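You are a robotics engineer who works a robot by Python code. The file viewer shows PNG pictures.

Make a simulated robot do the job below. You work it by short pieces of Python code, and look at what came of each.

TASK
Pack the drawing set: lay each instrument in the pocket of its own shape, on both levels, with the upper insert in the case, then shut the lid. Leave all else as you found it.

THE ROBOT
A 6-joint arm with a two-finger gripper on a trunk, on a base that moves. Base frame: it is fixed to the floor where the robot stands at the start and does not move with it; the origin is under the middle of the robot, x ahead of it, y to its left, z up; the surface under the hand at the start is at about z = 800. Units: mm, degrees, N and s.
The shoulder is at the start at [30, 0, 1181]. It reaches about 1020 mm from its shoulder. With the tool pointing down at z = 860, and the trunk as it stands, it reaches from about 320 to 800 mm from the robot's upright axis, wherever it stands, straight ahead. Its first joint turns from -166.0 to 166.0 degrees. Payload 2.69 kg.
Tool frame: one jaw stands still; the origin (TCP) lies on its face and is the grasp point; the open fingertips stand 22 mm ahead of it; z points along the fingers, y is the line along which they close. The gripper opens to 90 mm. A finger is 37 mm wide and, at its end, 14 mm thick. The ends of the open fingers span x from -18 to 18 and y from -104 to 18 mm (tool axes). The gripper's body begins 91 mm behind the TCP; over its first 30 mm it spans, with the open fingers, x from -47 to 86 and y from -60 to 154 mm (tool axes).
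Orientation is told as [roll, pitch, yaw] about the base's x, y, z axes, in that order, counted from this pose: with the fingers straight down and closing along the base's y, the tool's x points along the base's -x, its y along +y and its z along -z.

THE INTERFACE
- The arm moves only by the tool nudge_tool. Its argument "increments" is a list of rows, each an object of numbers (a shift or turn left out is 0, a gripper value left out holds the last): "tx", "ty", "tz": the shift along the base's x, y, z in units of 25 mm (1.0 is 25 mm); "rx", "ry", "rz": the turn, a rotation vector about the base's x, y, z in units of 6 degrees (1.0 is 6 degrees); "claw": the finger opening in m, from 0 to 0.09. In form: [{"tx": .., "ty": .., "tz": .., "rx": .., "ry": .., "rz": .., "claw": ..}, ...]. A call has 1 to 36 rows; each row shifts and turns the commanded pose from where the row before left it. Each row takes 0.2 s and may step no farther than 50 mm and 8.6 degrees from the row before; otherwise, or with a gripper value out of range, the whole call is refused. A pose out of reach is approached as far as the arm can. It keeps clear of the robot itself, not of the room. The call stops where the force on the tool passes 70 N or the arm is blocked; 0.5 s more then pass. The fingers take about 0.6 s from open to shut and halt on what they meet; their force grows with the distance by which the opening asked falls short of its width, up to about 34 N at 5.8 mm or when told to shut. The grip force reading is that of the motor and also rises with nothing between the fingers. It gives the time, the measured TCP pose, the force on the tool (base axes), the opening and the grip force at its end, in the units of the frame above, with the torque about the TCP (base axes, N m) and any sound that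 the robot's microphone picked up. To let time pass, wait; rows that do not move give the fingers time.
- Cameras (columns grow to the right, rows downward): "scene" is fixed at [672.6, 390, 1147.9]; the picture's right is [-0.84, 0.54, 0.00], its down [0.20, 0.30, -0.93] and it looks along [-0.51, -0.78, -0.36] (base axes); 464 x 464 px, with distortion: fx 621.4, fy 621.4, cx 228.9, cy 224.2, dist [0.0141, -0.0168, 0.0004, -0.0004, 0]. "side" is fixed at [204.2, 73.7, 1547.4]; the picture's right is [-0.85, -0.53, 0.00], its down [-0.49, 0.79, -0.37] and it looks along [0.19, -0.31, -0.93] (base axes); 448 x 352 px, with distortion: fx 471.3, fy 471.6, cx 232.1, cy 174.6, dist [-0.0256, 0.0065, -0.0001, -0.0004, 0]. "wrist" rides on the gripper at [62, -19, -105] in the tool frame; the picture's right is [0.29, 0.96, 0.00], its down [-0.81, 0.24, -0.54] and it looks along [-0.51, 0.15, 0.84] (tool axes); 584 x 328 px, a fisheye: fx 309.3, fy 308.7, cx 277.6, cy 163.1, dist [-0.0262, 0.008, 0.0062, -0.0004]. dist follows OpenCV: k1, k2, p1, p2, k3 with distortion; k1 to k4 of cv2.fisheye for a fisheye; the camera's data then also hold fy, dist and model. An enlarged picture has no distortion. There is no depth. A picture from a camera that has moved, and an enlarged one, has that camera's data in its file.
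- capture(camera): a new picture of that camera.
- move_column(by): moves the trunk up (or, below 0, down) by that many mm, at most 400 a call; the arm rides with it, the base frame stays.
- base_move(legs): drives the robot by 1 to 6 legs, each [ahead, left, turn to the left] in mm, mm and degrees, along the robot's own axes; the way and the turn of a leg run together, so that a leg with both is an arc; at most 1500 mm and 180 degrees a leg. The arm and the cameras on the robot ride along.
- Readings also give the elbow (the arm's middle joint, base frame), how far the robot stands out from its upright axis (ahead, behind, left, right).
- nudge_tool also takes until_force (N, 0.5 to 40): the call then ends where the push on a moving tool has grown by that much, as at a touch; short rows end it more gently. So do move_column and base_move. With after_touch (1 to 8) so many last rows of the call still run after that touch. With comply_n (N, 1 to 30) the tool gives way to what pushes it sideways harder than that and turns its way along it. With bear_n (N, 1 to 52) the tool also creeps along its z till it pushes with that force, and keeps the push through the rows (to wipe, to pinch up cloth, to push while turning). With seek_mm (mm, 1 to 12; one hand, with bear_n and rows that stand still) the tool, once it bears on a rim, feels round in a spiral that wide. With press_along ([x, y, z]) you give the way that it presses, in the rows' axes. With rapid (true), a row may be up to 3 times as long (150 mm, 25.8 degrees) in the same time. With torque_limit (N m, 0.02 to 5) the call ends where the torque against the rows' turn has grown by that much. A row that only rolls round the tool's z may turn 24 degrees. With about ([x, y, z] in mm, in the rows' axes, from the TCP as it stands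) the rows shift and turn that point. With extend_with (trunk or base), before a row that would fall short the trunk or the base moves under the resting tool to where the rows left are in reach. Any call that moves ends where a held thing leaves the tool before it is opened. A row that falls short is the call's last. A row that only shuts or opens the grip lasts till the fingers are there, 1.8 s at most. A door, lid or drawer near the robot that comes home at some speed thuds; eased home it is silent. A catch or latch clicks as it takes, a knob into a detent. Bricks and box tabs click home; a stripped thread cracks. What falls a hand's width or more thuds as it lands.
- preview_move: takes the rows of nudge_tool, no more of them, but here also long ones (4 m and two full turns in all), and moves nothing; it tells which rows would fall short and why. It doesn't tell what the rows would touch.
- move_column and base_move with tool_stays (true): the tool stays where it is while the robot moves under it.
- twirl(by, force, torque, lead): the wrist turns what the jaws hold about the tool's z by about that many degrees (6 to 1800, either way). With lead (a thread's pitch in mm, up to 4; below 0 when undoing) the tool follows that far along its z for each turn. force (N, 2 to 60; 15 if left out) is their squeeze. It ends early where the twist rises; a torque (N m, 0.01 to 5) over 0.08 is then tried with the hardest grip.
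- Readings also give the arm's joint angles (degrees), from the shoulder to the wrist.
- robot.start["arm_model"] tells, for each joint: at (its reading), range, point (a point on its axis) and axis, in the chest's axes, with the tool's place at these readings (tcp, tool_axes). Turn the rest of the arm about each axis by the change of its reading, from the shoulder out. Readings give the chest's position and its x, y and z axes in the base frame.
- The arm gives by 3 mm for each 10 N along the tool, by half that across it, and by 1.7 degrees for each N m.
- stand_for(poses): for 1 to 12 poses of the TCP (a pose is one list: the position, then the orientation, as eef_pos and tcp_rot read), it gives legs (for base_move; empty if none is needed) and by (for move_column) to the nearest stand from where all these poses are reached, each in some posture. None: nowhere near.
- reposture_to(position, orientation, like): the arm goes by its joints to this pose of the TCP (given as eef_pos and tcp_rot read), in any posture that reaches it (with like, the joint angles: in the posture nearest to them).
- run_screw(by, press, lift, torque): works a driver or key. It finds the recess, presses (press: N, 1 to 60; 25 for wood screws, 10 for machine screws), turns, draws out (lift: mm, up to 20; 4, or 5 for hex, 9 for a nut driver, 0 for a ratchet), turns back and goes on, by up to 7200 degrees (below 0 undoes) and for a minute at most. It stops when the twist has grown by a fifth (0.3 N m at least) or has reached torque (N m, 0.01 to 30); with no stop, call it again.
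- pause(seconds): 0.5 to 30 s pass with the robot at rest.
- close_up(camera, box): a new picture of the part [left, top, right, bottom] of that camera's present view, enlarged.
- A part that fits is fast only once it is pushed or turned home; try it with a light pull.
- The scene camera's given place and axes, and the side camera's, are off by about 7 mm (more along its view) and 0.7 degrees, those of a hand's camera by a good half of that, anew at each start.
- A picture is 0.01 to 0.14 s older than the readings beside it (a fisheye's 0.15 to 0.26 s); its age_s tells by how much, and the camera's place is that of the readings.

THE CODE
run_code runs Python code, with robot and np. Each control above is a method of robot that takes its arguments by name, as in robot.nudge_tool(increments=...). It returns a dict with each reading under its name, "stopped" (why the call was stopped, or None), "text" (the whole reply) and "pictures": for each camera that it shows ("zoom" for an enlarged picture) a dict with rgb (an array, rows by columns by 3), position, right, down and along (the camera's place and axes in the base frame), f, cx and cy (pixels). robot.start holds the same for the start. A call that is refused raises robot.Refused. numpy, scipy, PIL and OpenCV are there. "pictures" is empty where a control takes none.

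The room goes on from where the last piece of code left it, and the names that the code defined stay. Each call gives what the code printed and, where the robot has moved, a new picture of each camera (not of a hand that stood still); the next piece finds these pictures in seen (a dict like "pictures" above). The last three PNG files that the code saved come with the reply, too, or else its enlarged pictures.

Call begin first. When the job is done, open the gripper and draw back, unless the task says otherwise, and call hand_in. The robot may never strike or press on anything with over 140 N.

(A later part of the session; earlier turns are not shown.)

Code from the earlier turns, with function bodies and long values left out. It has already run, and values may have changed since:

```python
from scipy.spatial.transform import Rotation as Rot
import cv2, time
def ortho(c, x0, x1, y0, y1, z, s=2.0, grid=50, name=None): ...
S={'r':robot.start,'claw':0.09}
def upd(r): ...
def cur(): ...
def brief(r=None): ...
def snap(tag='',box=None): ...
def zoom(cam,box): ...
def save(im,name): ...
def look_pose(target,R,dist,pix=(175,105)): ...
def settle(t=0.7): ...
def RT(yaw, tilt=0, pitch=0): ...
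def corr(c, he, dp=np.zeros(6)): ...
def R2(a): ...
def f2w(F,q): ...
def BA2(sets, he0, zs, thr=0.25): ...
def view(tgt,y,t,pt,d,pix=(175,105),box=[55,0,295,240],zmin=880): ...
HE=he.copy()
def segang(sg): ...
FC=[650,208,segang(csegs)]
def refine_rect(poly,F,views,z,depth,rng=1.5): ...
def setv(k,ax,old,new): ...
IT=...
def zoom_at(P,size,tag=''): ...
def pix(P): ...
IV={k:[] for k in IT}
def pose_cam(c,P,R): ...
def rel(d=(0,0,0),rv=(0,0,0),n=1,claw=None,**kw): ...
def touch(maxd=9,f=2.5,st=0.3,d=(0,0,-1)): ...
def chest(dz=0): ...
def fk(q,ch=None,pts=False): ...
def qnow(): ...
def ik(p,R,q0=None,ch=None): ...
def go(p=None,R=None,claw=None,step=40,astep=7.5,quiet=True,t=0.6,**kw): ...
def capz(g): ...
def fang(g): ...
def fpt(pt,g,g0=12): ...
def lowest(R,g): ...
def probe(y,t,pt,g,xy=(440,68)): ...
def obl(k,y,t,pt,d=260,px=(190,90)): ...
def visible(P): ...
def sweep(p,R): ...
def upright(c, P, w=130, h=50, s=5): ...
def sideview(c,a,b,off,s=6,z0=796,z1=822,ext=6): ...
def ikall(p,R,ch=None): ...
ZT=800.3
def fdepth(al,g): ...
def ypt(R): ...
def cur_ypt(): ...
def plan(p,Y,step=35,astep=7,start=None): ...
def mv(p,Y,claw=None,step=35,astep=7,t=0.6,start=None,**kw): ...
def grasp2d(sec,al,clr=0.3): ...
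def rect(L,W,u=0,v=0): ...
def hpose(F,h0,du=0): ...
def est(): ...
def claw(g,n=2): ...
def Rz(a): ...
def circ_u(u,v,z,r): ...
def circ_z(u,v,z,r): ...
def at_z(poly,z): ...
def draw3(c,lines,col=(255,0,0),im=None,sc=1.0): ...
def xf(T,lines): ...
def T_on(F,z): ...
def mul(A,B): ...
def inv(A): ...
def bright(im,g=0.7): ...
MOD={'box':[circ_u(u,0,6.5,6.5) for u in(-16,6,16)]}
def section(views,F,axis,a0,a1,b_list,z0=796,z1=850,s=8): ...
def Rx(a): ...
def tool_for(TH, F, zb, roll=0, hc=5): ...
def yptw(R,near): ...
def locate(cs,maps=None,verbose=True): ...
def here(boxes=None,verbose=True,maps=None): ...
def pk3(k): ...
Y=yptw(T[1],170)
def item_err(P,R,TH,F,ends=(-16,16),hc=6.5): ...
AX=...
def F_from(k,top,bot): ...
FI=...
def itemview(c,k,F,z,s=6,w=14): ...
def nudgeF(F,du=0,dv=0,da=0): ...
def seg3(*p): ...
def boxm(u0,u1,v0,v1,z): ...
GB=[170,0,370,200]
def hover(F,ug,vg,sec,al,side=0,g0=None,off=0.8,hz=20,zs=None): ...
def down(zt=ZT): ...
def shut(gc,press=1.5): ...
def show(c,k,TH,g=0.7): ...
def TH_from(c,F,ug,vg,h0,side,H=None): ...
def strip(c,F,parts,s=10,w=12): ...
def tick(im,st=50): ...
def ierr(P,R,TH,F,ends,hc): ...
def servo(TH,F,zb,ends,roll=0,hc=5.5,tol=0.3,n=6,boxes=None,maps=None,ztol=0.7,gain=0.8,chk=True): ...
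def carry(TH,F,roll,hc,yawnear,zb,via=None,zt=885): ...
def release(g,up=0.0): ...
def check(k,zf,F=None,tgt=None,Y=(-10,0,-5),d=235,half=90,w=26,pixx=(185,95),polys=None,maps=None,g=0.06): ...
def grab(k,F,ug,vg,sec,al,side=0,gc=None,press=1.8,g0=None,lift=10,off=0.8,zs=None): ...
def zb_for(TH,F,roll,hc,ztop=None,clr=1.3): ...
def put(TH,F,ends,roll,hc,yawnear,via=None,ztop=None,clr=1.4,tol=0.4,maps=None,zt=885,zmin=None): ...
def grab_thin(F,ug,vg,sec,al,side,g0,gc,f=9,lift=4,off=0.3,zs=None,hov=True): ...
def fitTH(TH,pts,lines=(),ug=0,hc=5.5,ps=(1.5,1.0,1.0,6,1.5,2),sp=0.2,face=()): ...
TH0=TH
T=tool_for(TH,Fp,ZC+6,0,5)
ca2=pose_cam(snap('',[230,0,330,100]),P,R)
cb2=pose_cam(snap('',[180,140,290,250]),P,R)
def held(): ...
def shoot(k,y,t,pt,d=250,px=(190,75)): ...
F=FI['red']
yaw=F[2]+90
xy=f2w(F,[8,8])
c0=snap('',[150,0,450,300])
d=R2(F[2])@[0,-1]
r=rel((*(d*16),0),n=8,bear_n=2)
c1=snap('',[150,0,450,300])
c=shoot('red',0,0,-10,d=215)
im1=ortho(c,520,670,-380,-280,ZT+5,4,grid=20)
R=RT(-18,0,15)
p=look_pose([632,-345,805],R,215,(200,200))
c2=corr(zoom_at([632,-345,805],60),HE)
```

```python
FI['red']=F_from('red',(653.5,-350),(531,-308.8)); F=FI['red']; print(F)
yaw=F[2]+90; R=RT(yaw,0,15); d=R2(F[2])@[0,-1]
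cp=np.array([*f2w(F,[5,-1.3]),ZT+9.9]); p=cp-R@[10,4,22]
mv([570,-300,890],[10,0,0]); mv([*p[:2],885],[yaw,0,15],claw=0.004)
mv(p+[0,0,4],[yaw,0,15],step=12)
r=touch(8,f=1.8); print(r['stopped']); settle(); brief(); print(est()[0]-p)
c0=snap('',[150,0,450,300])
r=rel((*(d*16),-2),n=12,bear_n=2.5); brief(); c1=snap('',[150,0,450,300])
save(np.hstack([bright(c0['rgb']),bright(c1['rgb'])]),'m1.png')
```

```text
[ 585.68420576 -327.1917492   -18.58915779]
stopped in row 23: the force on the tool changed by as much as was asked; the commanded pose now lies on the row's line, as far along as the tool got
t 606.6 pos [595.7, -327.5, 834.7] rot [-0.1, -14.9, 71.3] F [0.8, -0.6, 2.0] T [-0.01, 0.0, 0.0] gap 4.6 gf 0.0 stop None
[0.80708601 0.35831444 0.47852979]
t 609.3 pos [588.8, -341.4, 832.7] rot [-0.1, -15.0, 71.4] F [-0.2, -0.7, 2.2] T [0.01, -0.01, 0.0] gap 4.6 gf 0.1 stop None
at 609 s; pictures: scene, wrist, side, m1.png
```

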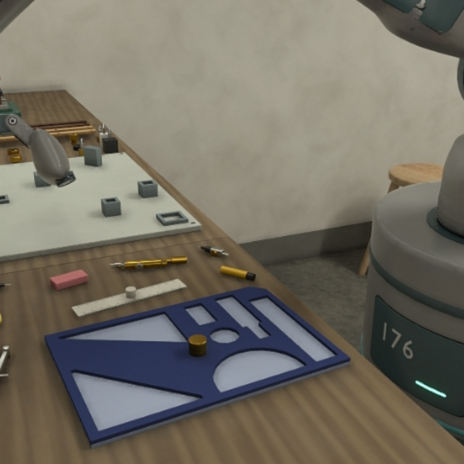

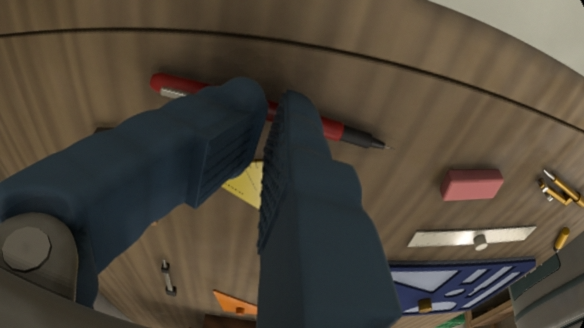

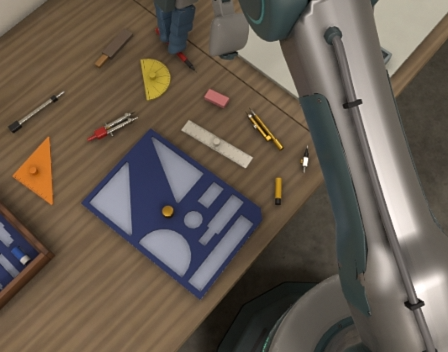

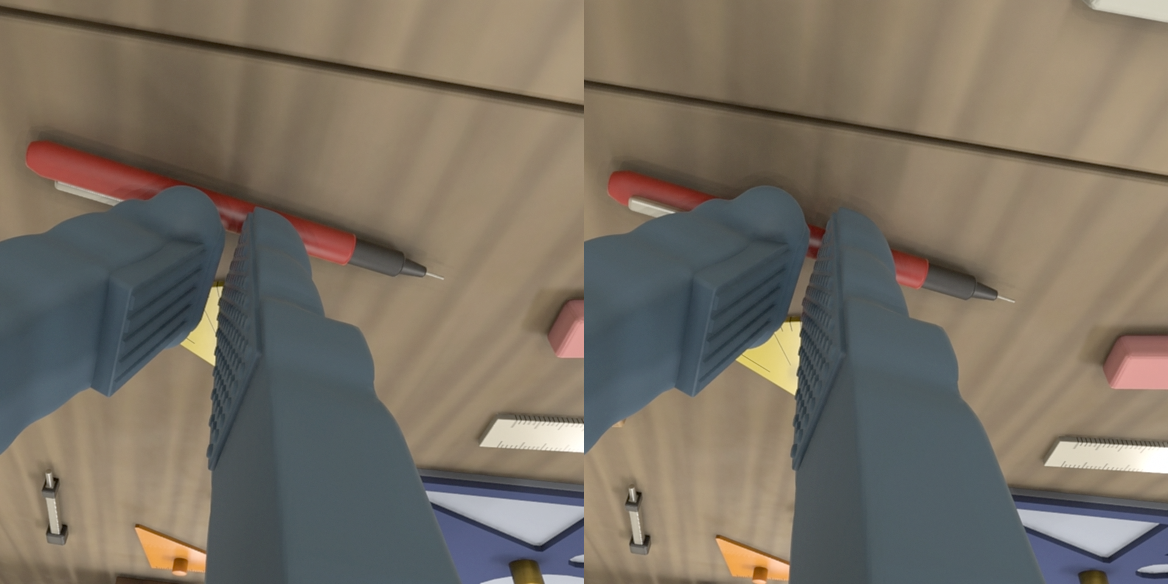

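```python
ims=[snap('',[130,40,230,140])]
for i in range(2):
    r=rel((*(d*8),-1),n=8,bear_n=2.5); brief(); settle(); ims.append(snap('',[130,40,230,140]))
save(np.hstack([bright(cv2.resize(c['rgb'],(400,400),interpolation=cv2.INTER_AREA)) for c in ims]),'m1.png')
```

```text
t 611.3 pos [588.2, -349.3, 831.6] rot [-0.1, -15.0, 71.3] F [-0.7, 0.4, 1.9] T [0.02, 0.03, -0.01] gap 4.6 gf 0.1 stop None
t 614.0 pos [584.9, -355.9, 829.6] rot [-0.1, -15.0, 71.3] F [-0.1, -0.6, 2.3] T [0.01, -0.01, -0.02] gap 4.6 gf 0.1 stop None
at 615 s; pictures: scene, wrist, side, m1.png
```

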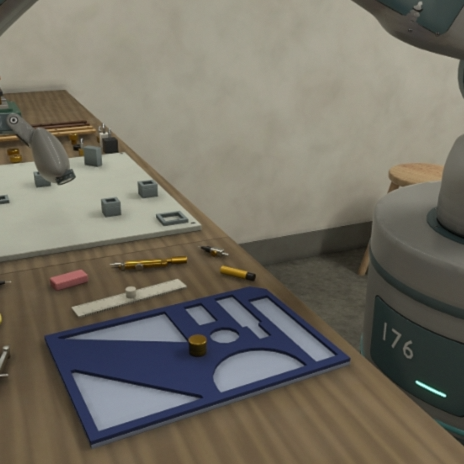

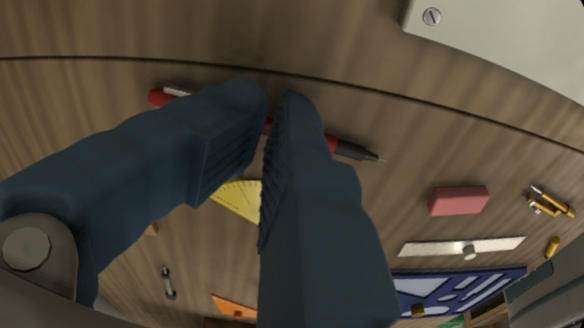

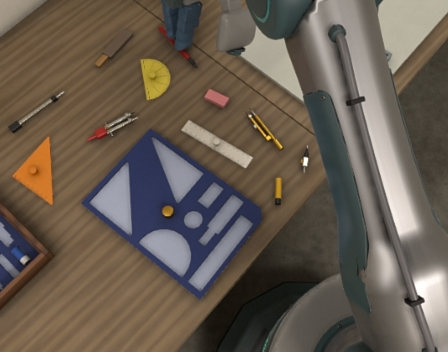

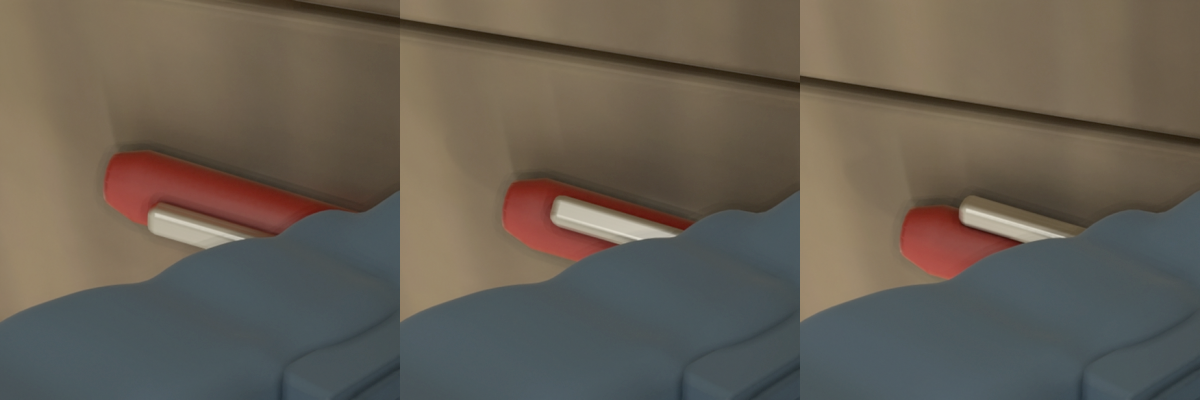

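```python
rel((0,0,6),n=3); rel((0,0,45),n=2); settle()
IT['red']=(583,-350,150)
mv([580,-340,900],[10,0])
c=shoot('red',0,0,-10,d=215)
save(ortho(c,510,660,-400,-300,ZT+5,5,grid=20),'m1.png')
```

```text
at 622 s; pictures: scene, wrist, side, m1.png
```

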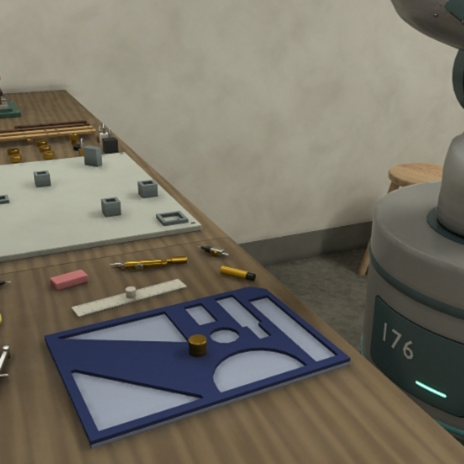

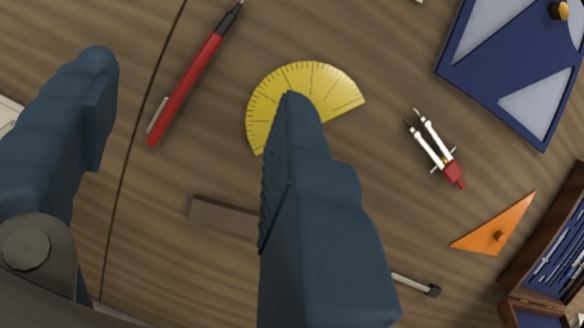

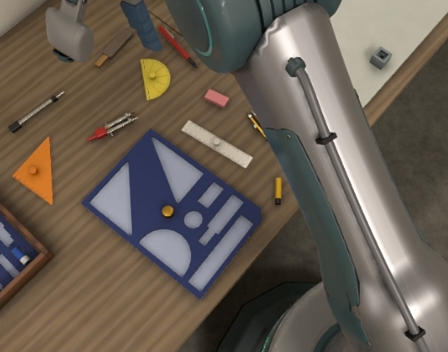

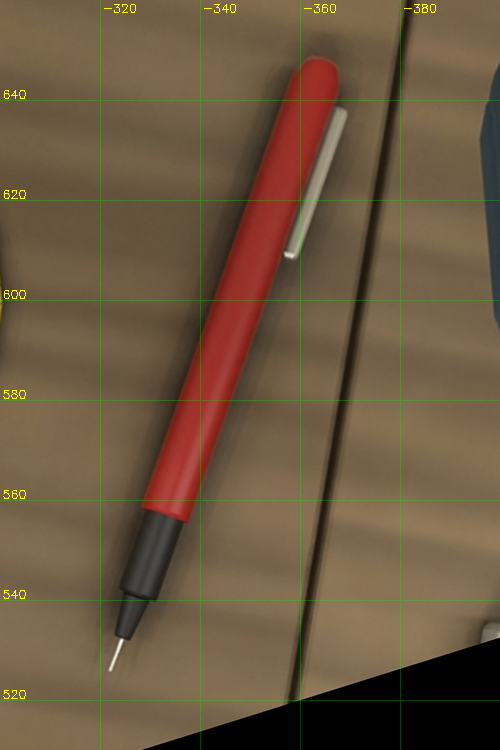

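```python
_g2=grasp2d
def grasp2d(sec,al,clr=0.3):
    if sec[0]!='m': return _g2(sec,al,clr)
    # mixed: ('m', face-side corner (h,z), moving-side circle (h,z,r)), h from the item's reference line
    c,s=np.cos(np.radians(al)),np.sin(np.radians(al)); (fh,fz),(mh,mz,mr)=sec[1],sec[2]
    for g in np.arange(45,-1,-0.1):
        H=max(fdepth(al,g))+clr; y,z=capz(g); ch=y*c+z*s; cz=H-(z*c-y*s)
        h0=(H-fz)*s/c-fh; dx,dz=h0+mh-ch,cz-mz
        if np.hypot(dx,dz)-mr-7<=0: break
    a,b=fdepth(al,g); be=np.degrees(np.arctan2(dz,dx))
    m=np.array([h0+mh-mr*np.cos(np.radians(be)),mz+mr*np.sin(np.radians(be))]); ln=np.degrees(np.arctan2(m[1]-fz,h0+fh-m[0]))
    return dict(g=g,H=H,h0=h0,beta=be,cz=cz,cf=H-a,cm=H-b,fa=al+ln,fm=be-ln)
secR=('m',(8,6.8),(0,5,5))
for al in [22,24,26,28,30]: print(al,{k:round(float(v),1) for k,v in grasp2d(secR,al).items()})
FI['red']=F_from('red',(648.5,-364),(526,-321.8)); F=FI['red']; print(F)
mv([600,-330,900],[100,15])
hover(F,44,0,secR,26,180,g0=12.5,off=0.5)
c0=corr(snap('',GB),HE); c0['rgb']=bright(c0['rgb'])
save(draw3(c0,xf(T_on(F,ZT),MOD['red'])),'m1.png')
```

```text
22 {'g': 8.2, 'H': 20.7, 'h0': -2.4, 'beta': 31.6, 'cz': 11.3, 'cf': 0.3, 'cm': 3.1, 'fa': 25.8, 'fm': 27.8}
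24 {'g': 9.0, 'H': 20.4, 'h0': -1.9, 'beta': 24.4, 'cz': 10.0, 'cf': 0.3, 'cm': 1.4, 'fa': 25.2, 'fm': 23.2}
26 {'g': 9.2, 'H': 20.3, 'h0': -1.4, 'beta': 20.7, 'cz': 9.2, 'cf': 0.5, 'cm': 0.3, 'fa': 25.8, 'fm': 20.8}
28 {'g': 8.4, 'H': 20.6, 'h0': -0.7, 'beta': 23.3, 'cz': 9.7, 'cf': 1.1, 'cm': 0.3, 'fa': 28.8, 'fm': 22.5}
30 {'g': 7.5, 'H': 20.7, 'h0': 0.0, 'beta': 26.0, 'cz': 10.2, 'cf': 1.7, 'cm': 0.3, 'fa': 31.8, 'fm': 24.2}
[ 580.70053584 -340.64377643  -19.00830702]
{'g': 9.2, 'H': 20.3, 'h0': -1.4, 'beta': 20.7, 'cz': 9.2, 'cf': 0.5, 'cm': 0.3, 'fa': 25.8, 'fm': 20.8} g0 12.5
at 630 s; pictures: scene, wrist, side, m1.png
```

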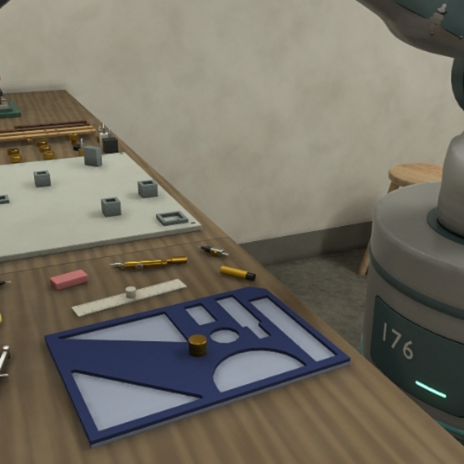

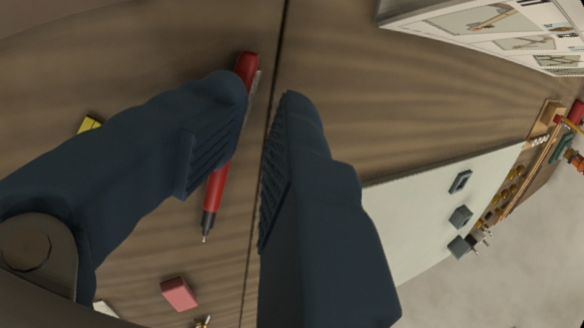

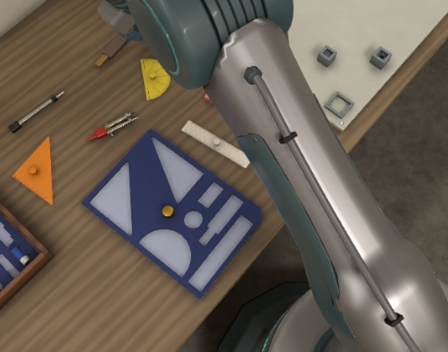

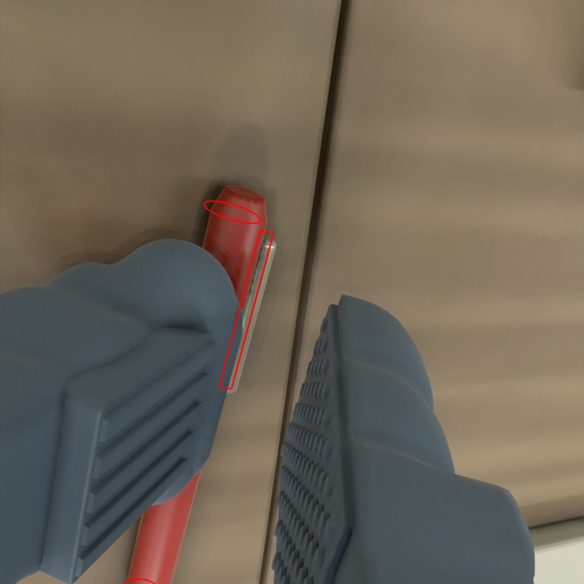

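```python
def grab2(F,ug,vg,side,gc,f=7,lift=5,p1=3.5):
    K=S['pick']; S['gheld']=None; S['stop']=None; down()
    r=rel((0,0,-p1),n=7,until_force=f); settle(); brief(); c0=corr(snap('',GB),HE); print('H pressed',round(c0['P'][2]-ZT,1))
    r=upd(robot.nudge_tool(increments=[{'tz':-0.8/25},{},{'claw':gc/1000},{},{},{}])); brief(); settle()
    c1=corr(snap('',GB),HE); print('H at grip',round(c1['P'][2]-ZT,1))
    r=rel((0,0,lift+2),n=6); print(r['stopped']); settle(); brief(); S['gheld']=S['r']['finger_gap']
    return TH_from(c1,F,ug,vg,K['G']['h0'],side),c0,c1
S['pick']['xy']=S['pick']['xy']+R2(F[2])@[0,-0.5]
TH,c0,c1=grab2(F,44,0,180,7.0)
ca=corr(snap('',[220,20,320,120]),HE); cb=corr(snap('',[180,160,290,270]),HE)
save(np.hstack([show(ca,'red',TH),show(cb,'red',TH)]),'m2.png')
```

```text
touch True H 22.8 expected 22.0 xy err [0.2 0.9] F [0.1, 0.3, -0.1]
t 638.0 pos [621.4, -356.2, 822.5] rot [25.8, -0.1, 160.9] F [-1.0, 2.7, 5.6] T [0.18, -0.06, 0.02] gap 12.1 gf 0.1 stop None
H pressed 21.9
t 639.6 pos [623.7, -355.1, 824.5] rot [25.8, -0.2, 161.0] F [-0.7, 1.9, 5.9] T [0.01, -0.02, -0.03] gap 5.6 gf 0.0 stop stopped in row 3: the held thing left the tool; the commanded pose is now the measured one
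H at grip 23.6
None
t 642.5 pos [623.9, -355.3, 829.4] rot [25.9, -0.3, 161.0] F [-0.2, -0.1, -1.3] T [-0.01, -0.01, -0.04] gap 7.2 gf 0.1 stop None
at 643 s; pictures: scene, wrist, side, m2.png
```

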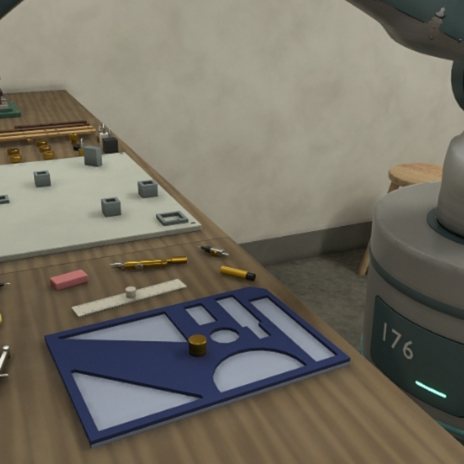

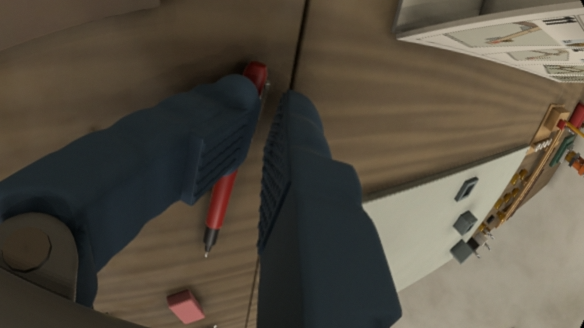

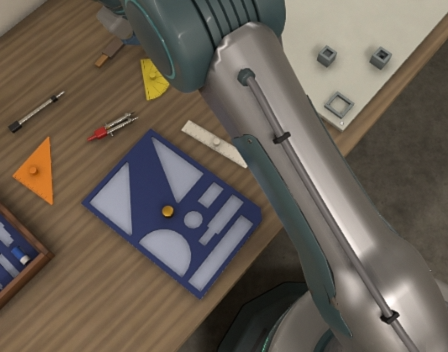

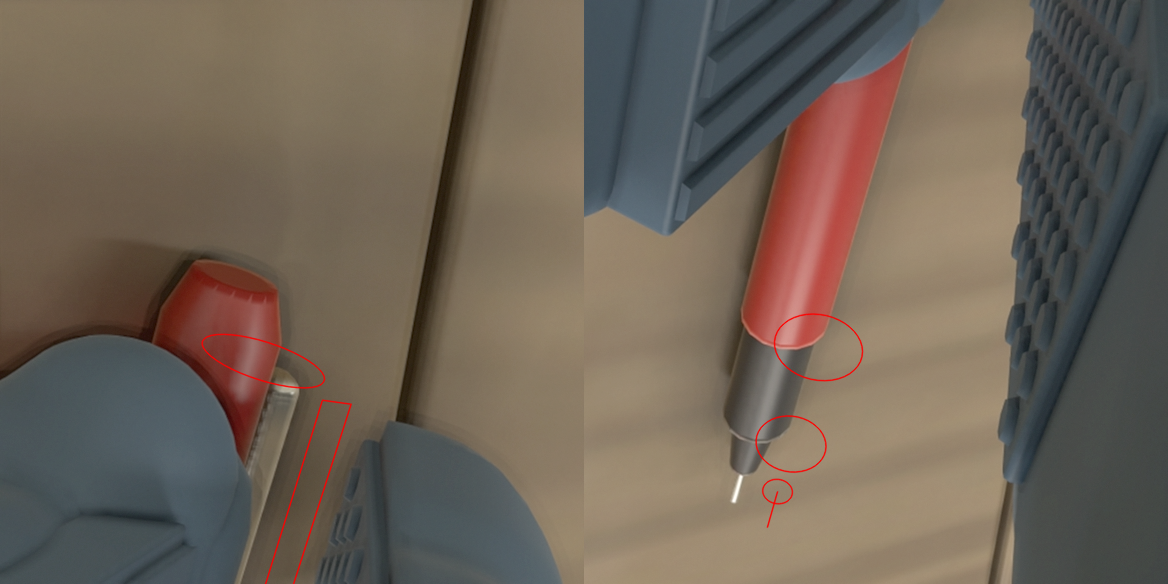

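```python
rel((0,0,8),n=2); rel((0,0,45),n=2); settle()
mv([600,-330,900],[80,10]); IT['red']=(545,-330,230)
c=shoot('red',0,0,-10,d=260,px=(190,100))
save(ortho(c,435,660,-410,-240,ZT+5,3.6,grid=20),'m1.png')
```

```text
at 652 s; pictures: scene, wrist, side, m1.png
```

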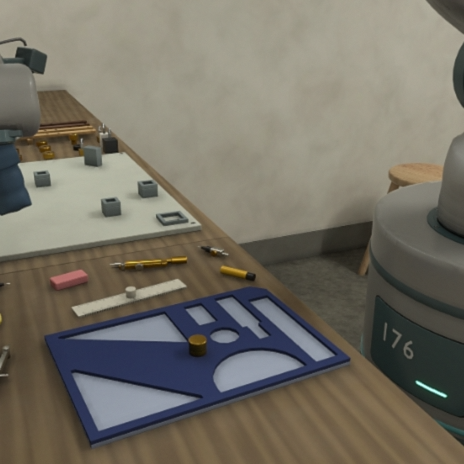

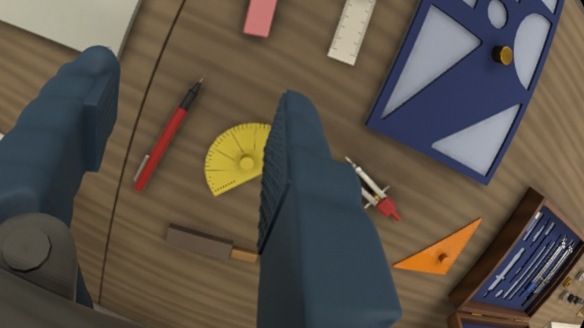

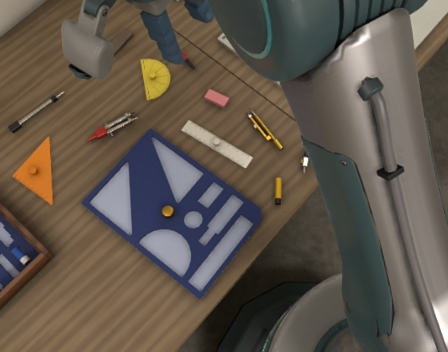

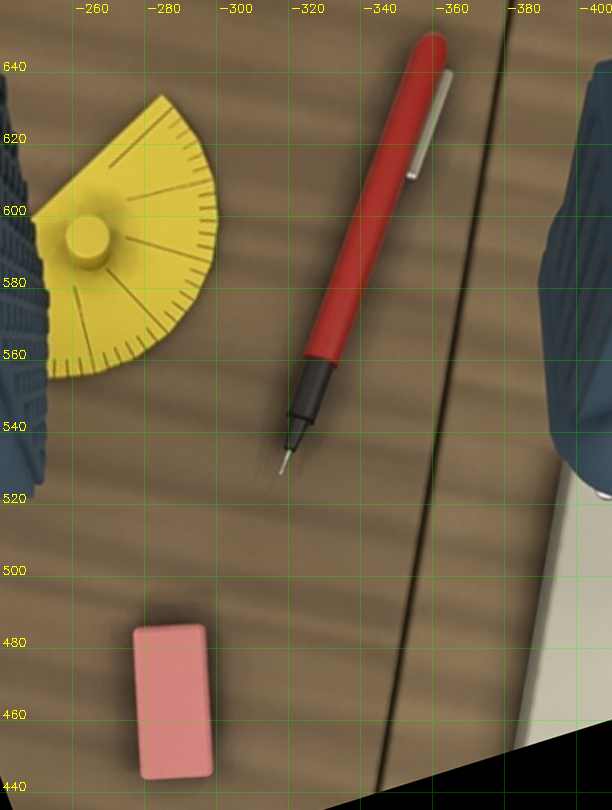

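```python
FI['red']=F_from('red',(650.5,-361.5),(528.5,-317.7)); F=FI['red']
hover(F,8,0,('c',5,5),36,0,g0=5.5,off=-0.3)
S['pick']['al']=34
TH,c0,c1=grab_thin(F,8,0,('c',5,5),34,0,5.5,1.0,f=11,hov=False); S['gheld']=S['r']['finger_gap']; S['stop']=None
held()
TH=mul(TH,(np.array([0.5,-0.3,0.8]),np.eye(3)))
def Ry(a): return Rot.from_euler('y',a,degrees=True).as_matrix()
def incl_pose(xy,yaw,us,zs,ang,hc=5):
    # item pose with its axis point u=us at xy, height zs, nose (-u) raised by ang
    R=Rz(yaw)@Ry(ang); return (np.array([*xy,zs])-R@[us,0,hc],R)
Ti=incl_pose((486,-288),F[2],-33,ZT+14.15+1.2,5.3); T=mul(Ti,inv(TH)); print(T[0],ypt(T[1]))
Y=yptw(T[1],-20)
mv([*cur()[0][:2],T[0][2]+4],Y,step=2,astep=1); held()
mv(T[0]+[0,0,4],Y,step=5); held()
mv(T[0],Y,step=1.0,start=est()); held(); brief()
ca=corr(snap('',[170,0,390,220]),HE)
save(show(ca,'red',TH),'m2.png')
```

```text
{'g': 1.9, 'H': 18.2, 'h0': 3.4, 'beta': 35.0, 'cz': 11.9, 'cf': 0.4, 'cm': 0.3} g0 5.5
touch True H 19.6 expected 19.8 xy err [-0.9  0.4] F [0.1, 0.2, 1.4]
stopped in row 9: the force on the tool changed by as much as was asked; the commanded pose now lies on the row's line, as far along as the tool got
t 665.8 pos [588.9, -345.0, 820.4] rot [33.9, 0.2, -19.7] F [-0.4, -0.7, 2.9] T [0.04, 0.0, 0.01] gap 3.2 gf 1.6 stop None
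H pressed 20.2
t 671.9 pos [589.1, -345.4, 820.3] rot [34.0, 0.2, -19.6] F [-0.5, 0.7, 5.5] T [0.05, -0.01, 0.03] gap 3.2 gf 1.6 stop None
H at grip 20.1
None
t 675.0 pos [588.4, -341.7, 823.7] rot [34.0, 0.2, -19.6] F [0.2, -0.3, -0.6] T [0.04, -0.01, -0.02] gap 3.2 gf 1.3 stop None
Traceback (most recent call last):
  File "code66", line 6, in <module>
    held()
    ~~~~^^
  File "code57", line 5, in held
    raise RuntimeError(f"grip lost: gap {r['finger_gap']} force {r['grasp_force']}")
RuntimeError: grip lost: gap 3.2 force 1.3
at 675 s; pictures: scene, wrist, side, 1038_zoom.png, 1041_zoom.png
```

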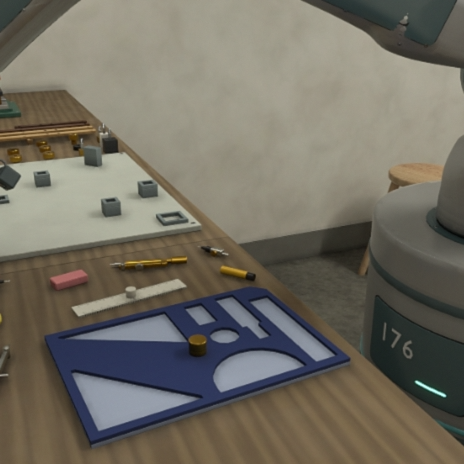

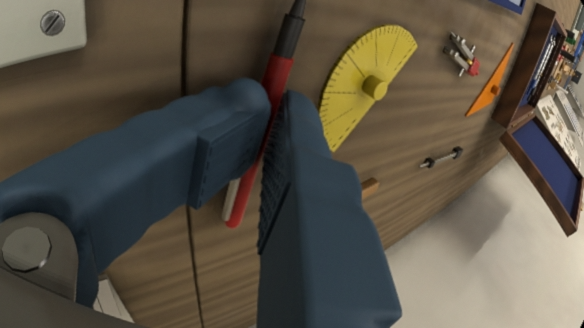

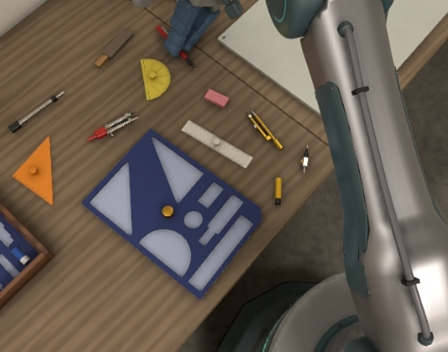

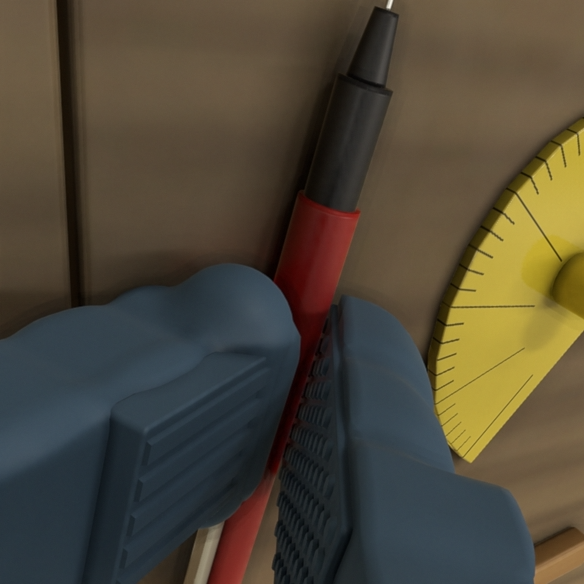

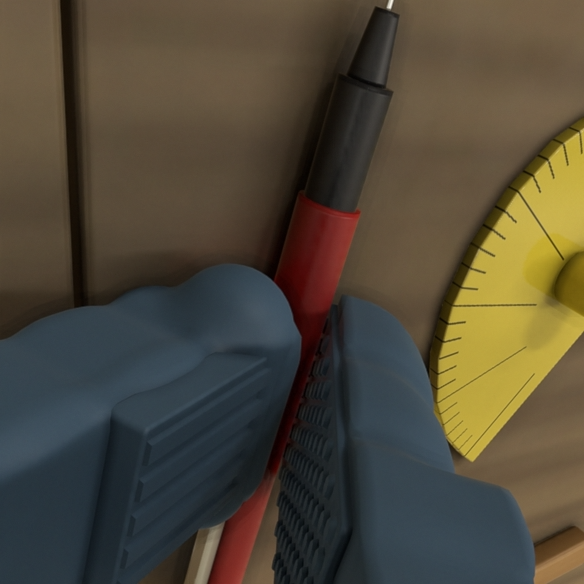

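```python
def held(fmin=0.8):
    r=S['r']; g=S.get('gheld')
    if r['grasp_force']<fmin or r['finger_gap']<0.6 or (g is not None and r['finger_gap']<g-1.0) or 'left the tool' in str(S.get('stop')):
        raise RuntimeError(f"grip lost: gap {r['finger_gap']} force {r['grasp_force']}")
ca=corr(snap('',[230,0,330,100]),HE); cb=corr(snap('',[180,140,290,250]),HE)
TH=fitTH(TH0,[(ca,(382.5,125),(-41.1,0,5)),(ca,(311,359),(-24.4,0,5)),(cb,(286,458),(70.7,0,6))],[(cb,(296.5,431),(40,0,5),(70,0,5))],ug=8,hc=5,ps=(1.5,1,1,0.1,1,2),face=[((-10,0,5),-4.9),((26,0,5),-4.9)])
save(np.hstack([show(ca,'red',TH),show(cb,'red',TH)]),'m1.png')
def Ry(a): return Rot.from_euler('y',a,degrees=True).as_matrix()
def incl_pose(xy,yaw,us,zs,ang,hc=5):
    R=Rz(yaw)@Ry(ang); return (np.array([*xy,zs])-R@[us,0,hc],R)
Ti=incl_pose((486,-288),F[2],-33,ZT+14.15+2.2,5.3); T=mul(Ti,inv(TH)); print(T[0],ypt(T[1]))
Y=yptw(T[1],-20)
mv([*cur()[0][:2],T[0][2]+4],Y,step=2,astep=1); held(); brief()
mv(T[0]+[0,0,4],Y,step=5); held()
mv(T[0],Y,step=1.0,start=est()); held(); brief()
ca=corr(snap('',[170,0,390,220]),HE)
save(show(ca,'red',TH),'m2.png')
```

```text
fit [ 0.59 -0.55  1.57  0.   -0.14  0.18] sd [0.18 0.43 0.54 0.1  0.42 0.35] res [-0.16 -0.01 -0.1  -0.09  0.28  0.08 -0.57  0.3   0.38]
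[ 524.20276557 -304.73112746  824.92617828] [-19.92692545  34.34296552  -5.33109318]
t 677.2 pos [588.8, -343.3, 829.1] rot [34.2, 5.2, -19.8] F [-0.6, 0.3, -0.2] T [0.01, -0.01, 0.0] gap 3.2 gf 1.7 stop None
t 683.0 pos [524.3, -304.9, 824.8] rot [34.5, 5.4, -19.6] F [0.6, 1.5, 3.3] T [-0.01, 0.04, 0.02] gap 2.7 gf 1.8 stop None
at 683 s; pictures: scene, wrist, side, m1.png, m2.png
```

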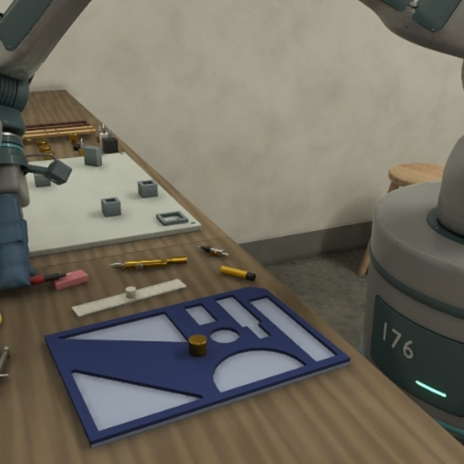

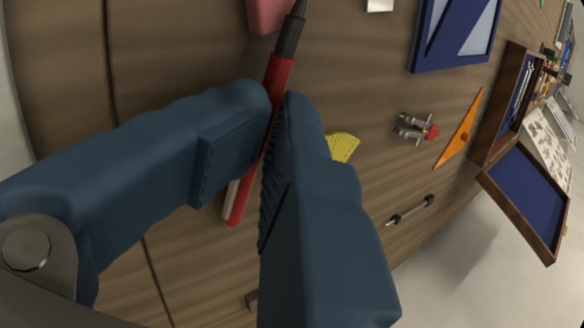

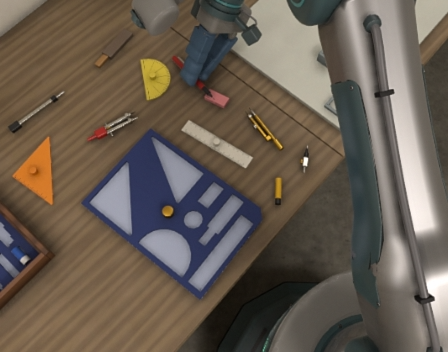

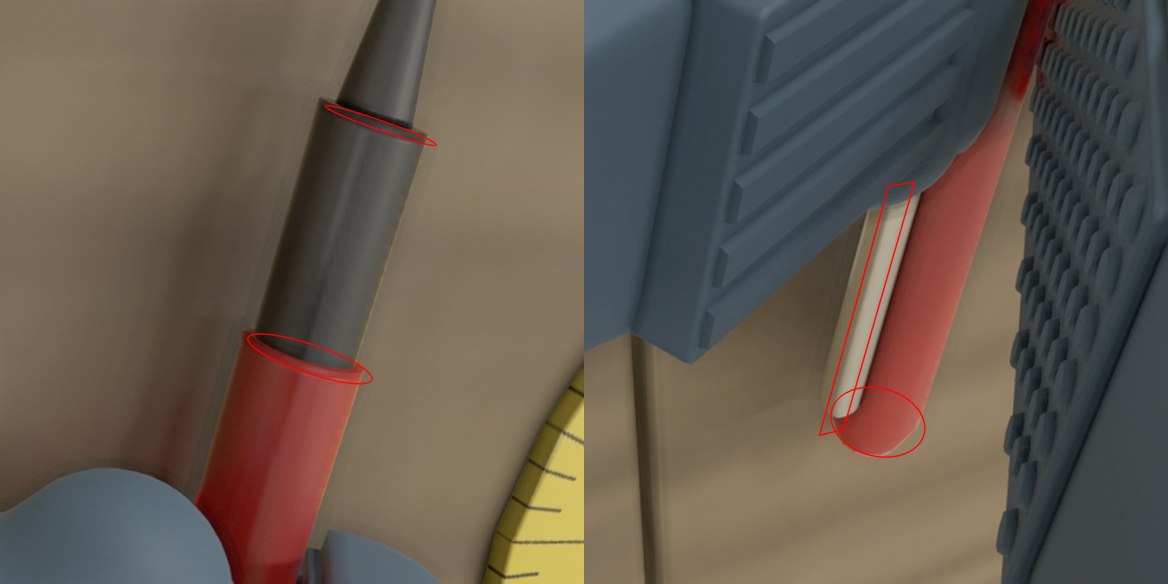

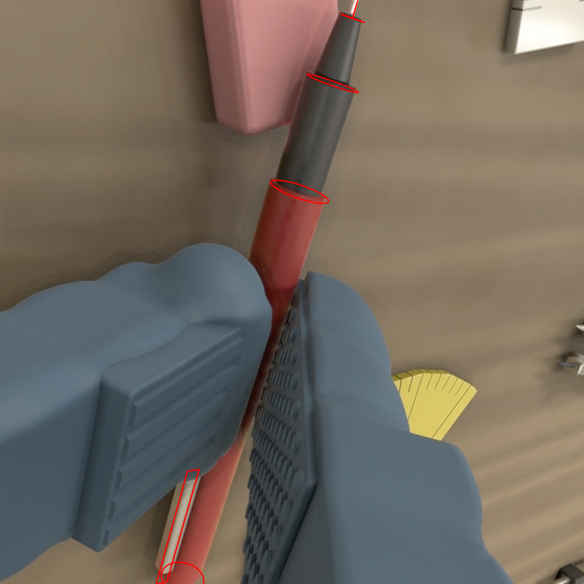

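```python
S['gheld']=None
za=zoom('scene',[0,240,100,320])
rel((0,0,0.8)); settle()
release(7.0)
P,R=est(); Ti=mul((P,R),TH); axp=Ti[1]@[8,0,5]+Ti[0]; ax=Ti[1][:,0]; print('pen centre',axp-[0,0,ZT])
zb_=zoom('scene',[0,240,100,320])
Rr=Rot.from_rotvec(ax*np.radians(-11)).as_matrix()
R2_=Rr@R; P2=axp+Rr@(P-axp)+R2_@[0,0.7,0]; print(ypt(R2_),P2-[0,0,ZT])
mv(P2,yptw(R2_,-20),start=(P,R),astep=2); claw(12.5); settle(); brief()
ca=corr(snap('',[170,0,390,220]),HE); zc_=zoom('scene',[0,240,100,320])
save(np.hstack([bright(z['rgb']) for z in (za,zb_,zc_)]),'m1.png'); save(bright(ca['rgb']),'m2.png')
```

```text
t 685.0 pos [524.5, -304.6, 824.8] rot [34.4, 5.4, -19.7] F [-0.8, 0.4, 0.0] T [0.01, 0.03, 0.0] gap 6.9 gf 0.1 stop None
pen centre [ 525.19093262 -302.27024928   13.74879093]
[-19.71985435  23.4106654   -5.32308322] [ 526.03879011 -302.41497171   26.40632876]
t 689.7 pos [525.5, -303.5, 826.3] rot [23.4, 5.4, -19.8] F [0.2, -0.2, -0.5] T [0.03, 0.01, 0.02] gap 12.2 gf 0.1 stop None
at 690 s; pictures: scene, wrist, side, m1.png, m2.png
```

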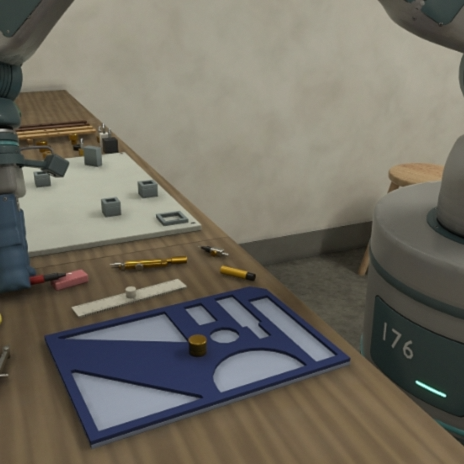

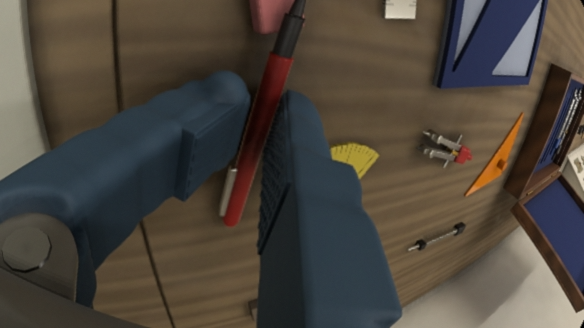

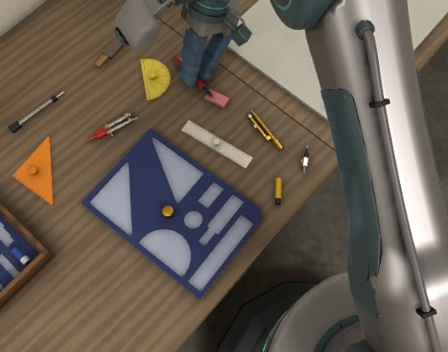

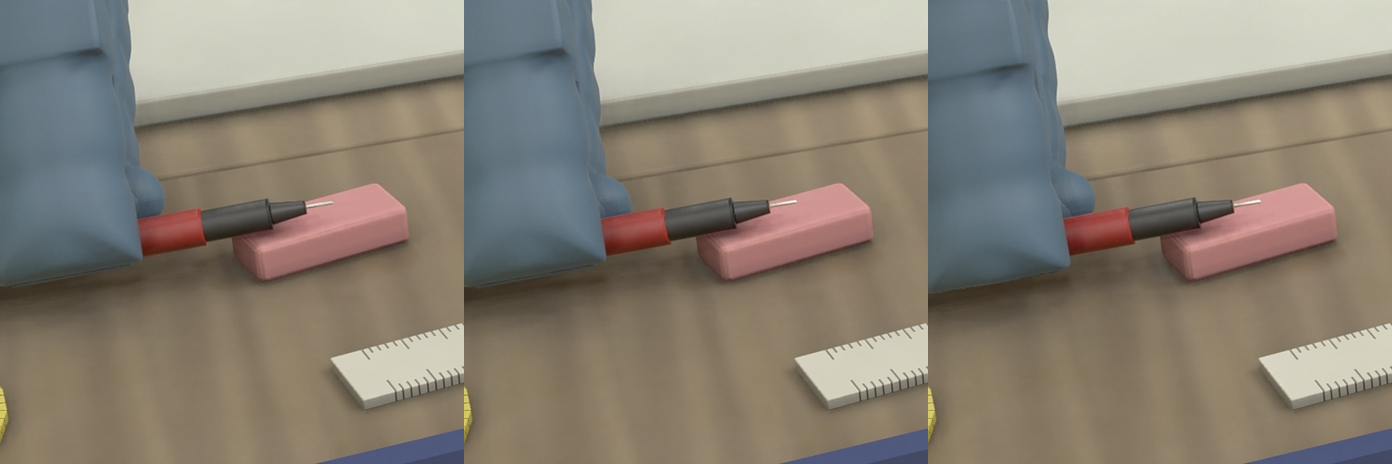

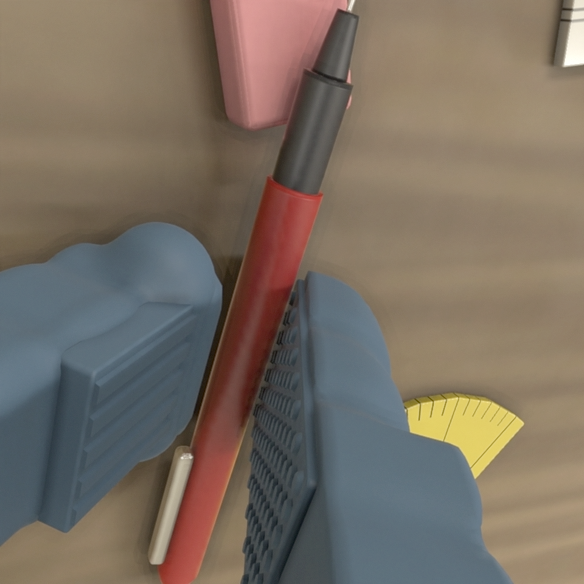

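```python
P,R=est()
r=rel(R@[0,0.2,3.6],n=9,until_force=3); print(r['stopped']); settle(); brief()
r=claw(6.5,3); brief(); settle(); S['gheld']=S['r']['finger_gap']; S['stop']=None
r=rel((0,0,10),n=5); print(r['stopped']); settle(); brief()
ca=corr(snap('',[230,0,330,100]),HE); cb=corr(snap('',[180,140,290,250]),HE)
TH0=(TH[0]+[0,0,-3.4],TH[1])
save(np.hstack([show(ca,'red',TH0),show(cb,'red',TH0)]),'m1.png')
```

```text
None
t 692.7 pos [526.7, -301.0, 823.7] rot [23.4, 5.4, -19.8] F [0.1, 0.9, 0.8] T [0.0, 0.02, -0.02] gap 12.2 gf 0.1 stop None
t 693.8 pos [526.1, -300.7, 823.2] rot [23.4, 5.5, -19.8] F [-0.3, 0.4, -1.3] T [0.04, -0.04, 0.0] gap 8.1 gf 8.1 stop None
None
t 696.7 pos [525.4, -299.5, 832.8] rot [23.4, 5.5, -19.8] F [0.3, 0.6, -0.7] T [0.02, -0.02, 0.0] gap 8.1 gf 8.3 stop None
at 697 s; pictures: scene, wrist, side, m1.png
```

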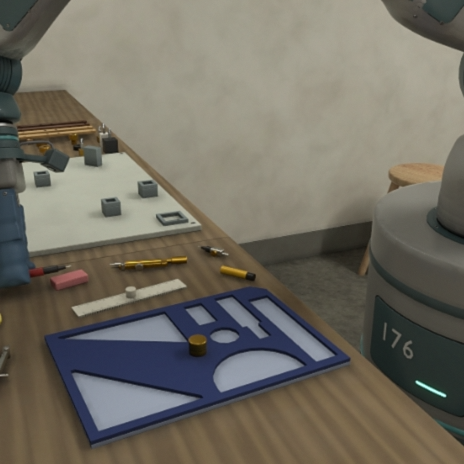

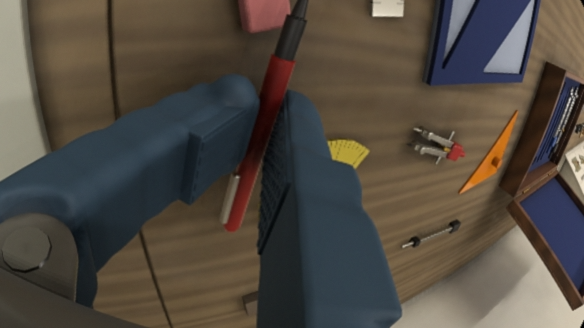

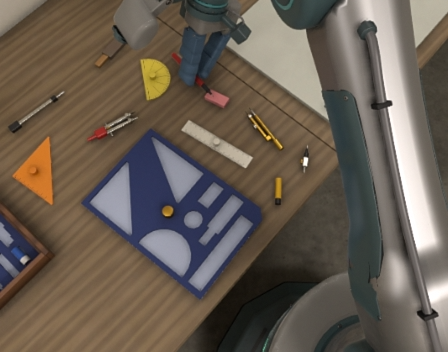

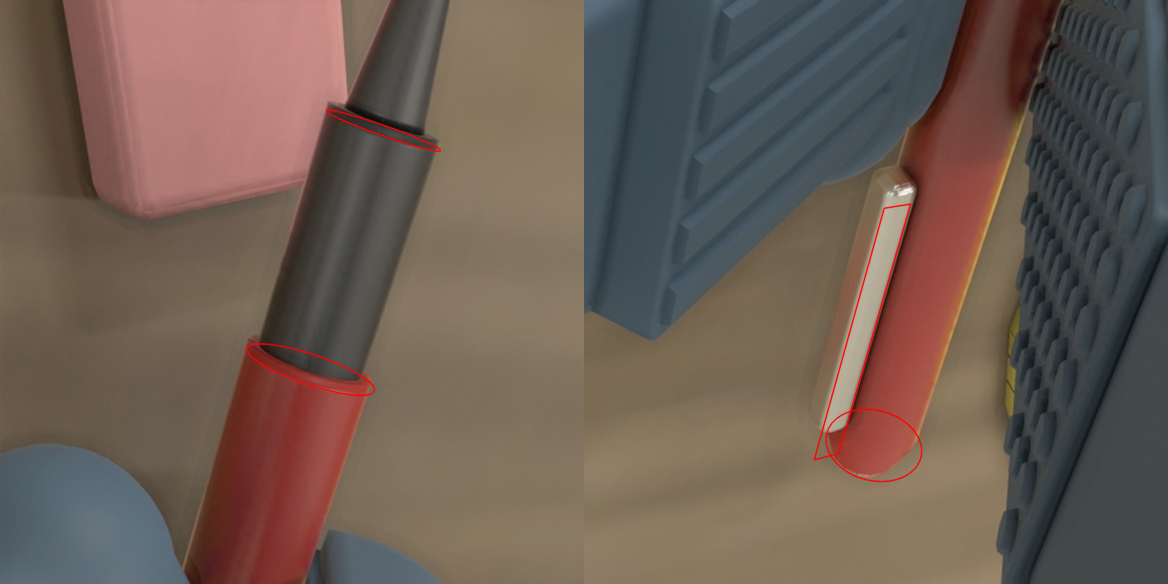

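```python
TH=fitTH(TH0,[(ca,(383,121.5),(-41.1,0,5)),(ca,(310,360),(-24.4,0,5)),(cb,(282,468),(70.7,0,6))],[(cb,(292,440),(40,0,5),(70,0,5))],ug=8,hc=5,ps=(1.5,1,1.2,0.1,1,2),face=[((-10,0,5),-5),((26,0,5),-5)])
print(TH[1]@[8,0,5]+TH[0],capz(8.1))
Fp=np.array([*f2w(FC,[0,AX['red']]),FC[2]])
def carry(TH,F,roll,hc,yawnear,zb,via=None,zt=885,sp=18):
    T=tool_for(TH,F,zb,roll,hc); Y=yptw(T[1],yawnear); Y0=cur_ypt()
    mv([*cur()[0][:2],zt],Y0,step=10); held()
    if via is not None: mv([*via,zt],Y,step=sp,astep=5); held()
    mv([*T[0][:2],zt],Y,step=sp,astep=5); held()
    mv(T[0]+[0,0,12],Y,step=10); held()
    P,R,cs=here(verbose=False); mv(T[0],Y,start=(P,R),step=4,until_force=4); held(); brief()
P,R,cs=put(TH,Fp,(-57,70),-6.5,5,-10,zt=868,tol=0.5)
brief()
ca2=pose_cam(snap('',[230,0,330,100]),P,R); cb2=pose_cam(snap('',[180,140,290,250]),P,R)
save(np.hstack([draw3(c,[pk3('red')],(0,255,0),show(c,'red',TH)) for c in (ca2,cb2)]),'m2.png')
```

```text
fit [-0.58 -0.07 -0.42  0.    0.71  0.51] sd [0.19 0.45 0.56 0.1  0.43 0.35] res [-0.06 -0.08 -0.06  0.04  0.29  0.12 -0.47  0.14  0.23]
[ 0.24591332 -4.77017714  8.48674149] (-15.1, np.float64(3.9679943090875014))
zb 6.67
t 701.8 pos [583.4, -81.6, 867.8] rot [25.0, 2.9, -15.8] F [-0.7, 0.0, 0.1] T [0.02, 0.0, 0.03] gap 6.7 gf 0.1 stop stopped in row 15: the held thing left the tool; the commanded pose is now the measured one
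Traceback (most recent call last):
  File "code70", line 12, in <module>
    P,R,cs=put(TH,Fp,(-57,70),-6.5,5,-10,zt=868,tol=0.5)
           ~~~^^^^^^^^^^^^^^^^^^^^^^^^^^^^^^^^^^^^^^^^^^
  File "code51", line 10, in put
    carry(TH,F,roll,hc,yawnear,zb+3.5,via,zt)
    ~~~~~^^^^^^^^^^^^^^^^^^^^^^^^^^^^^^^^^^^^
  File "code70", line 9, in carry
    mv([*T[0][:2],zt],Y,step=sp,astep=5); held()
                                          ~~~~^^
  File "code67", line 5, in held
    raise RuntimeError(f"grip lost: gap {r['finger_gap']} force {r['grasp_force']}")
RuntimeError: grip lost: gap 6.7 force 0.0
at 702 s; pictures: scene, wrist, side
```

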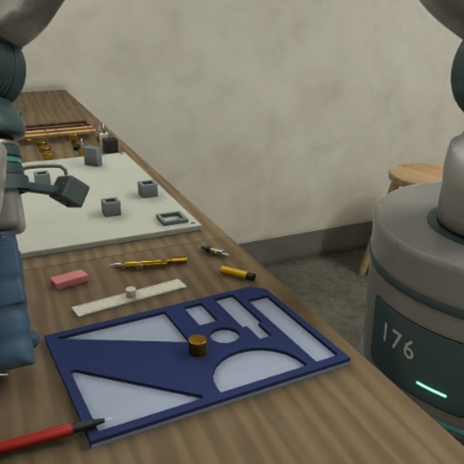

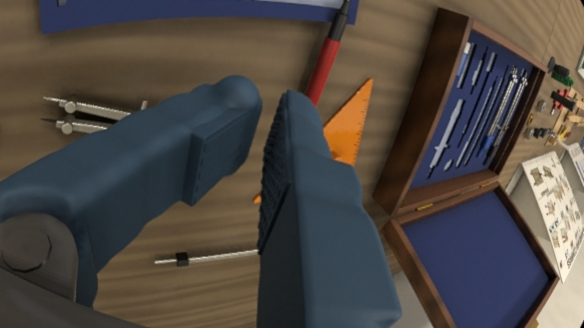

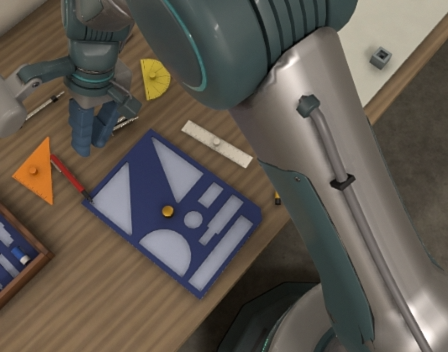

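```python
S['gheld']=None; S['stop']=None
za=zoom('scene',[0,380,130,464])
rel((0,0,30)); settle()
IT['red']=(600,-25,190)
c=shoot('red',0,0,-10,d=250,px=(190,100))
P,R,cs=here(boxes=([20,0,270,250],)); c=pose_cam(c,P,R)
save(np.hstack([ortho(c,510,700,-110,60,ZT+5,3.6,grid=20),cv2.resize(bright(za['rgb']),None,fx=684/za['rgb'].shape[0],fy=684/za['rgb'].shape[0])[:684]]),'m1.png')
```

```text
loc [580.63  34.51 929.24] [ 0.19 -0.04 -9.63] d [-0.64  0.23 -0.05  0.02  0.04 -0.  ] sd [0.2  0.19 0.29] n 97 res 0.06
at 706 s; pictures: scene, wrist, side, m1.png
```

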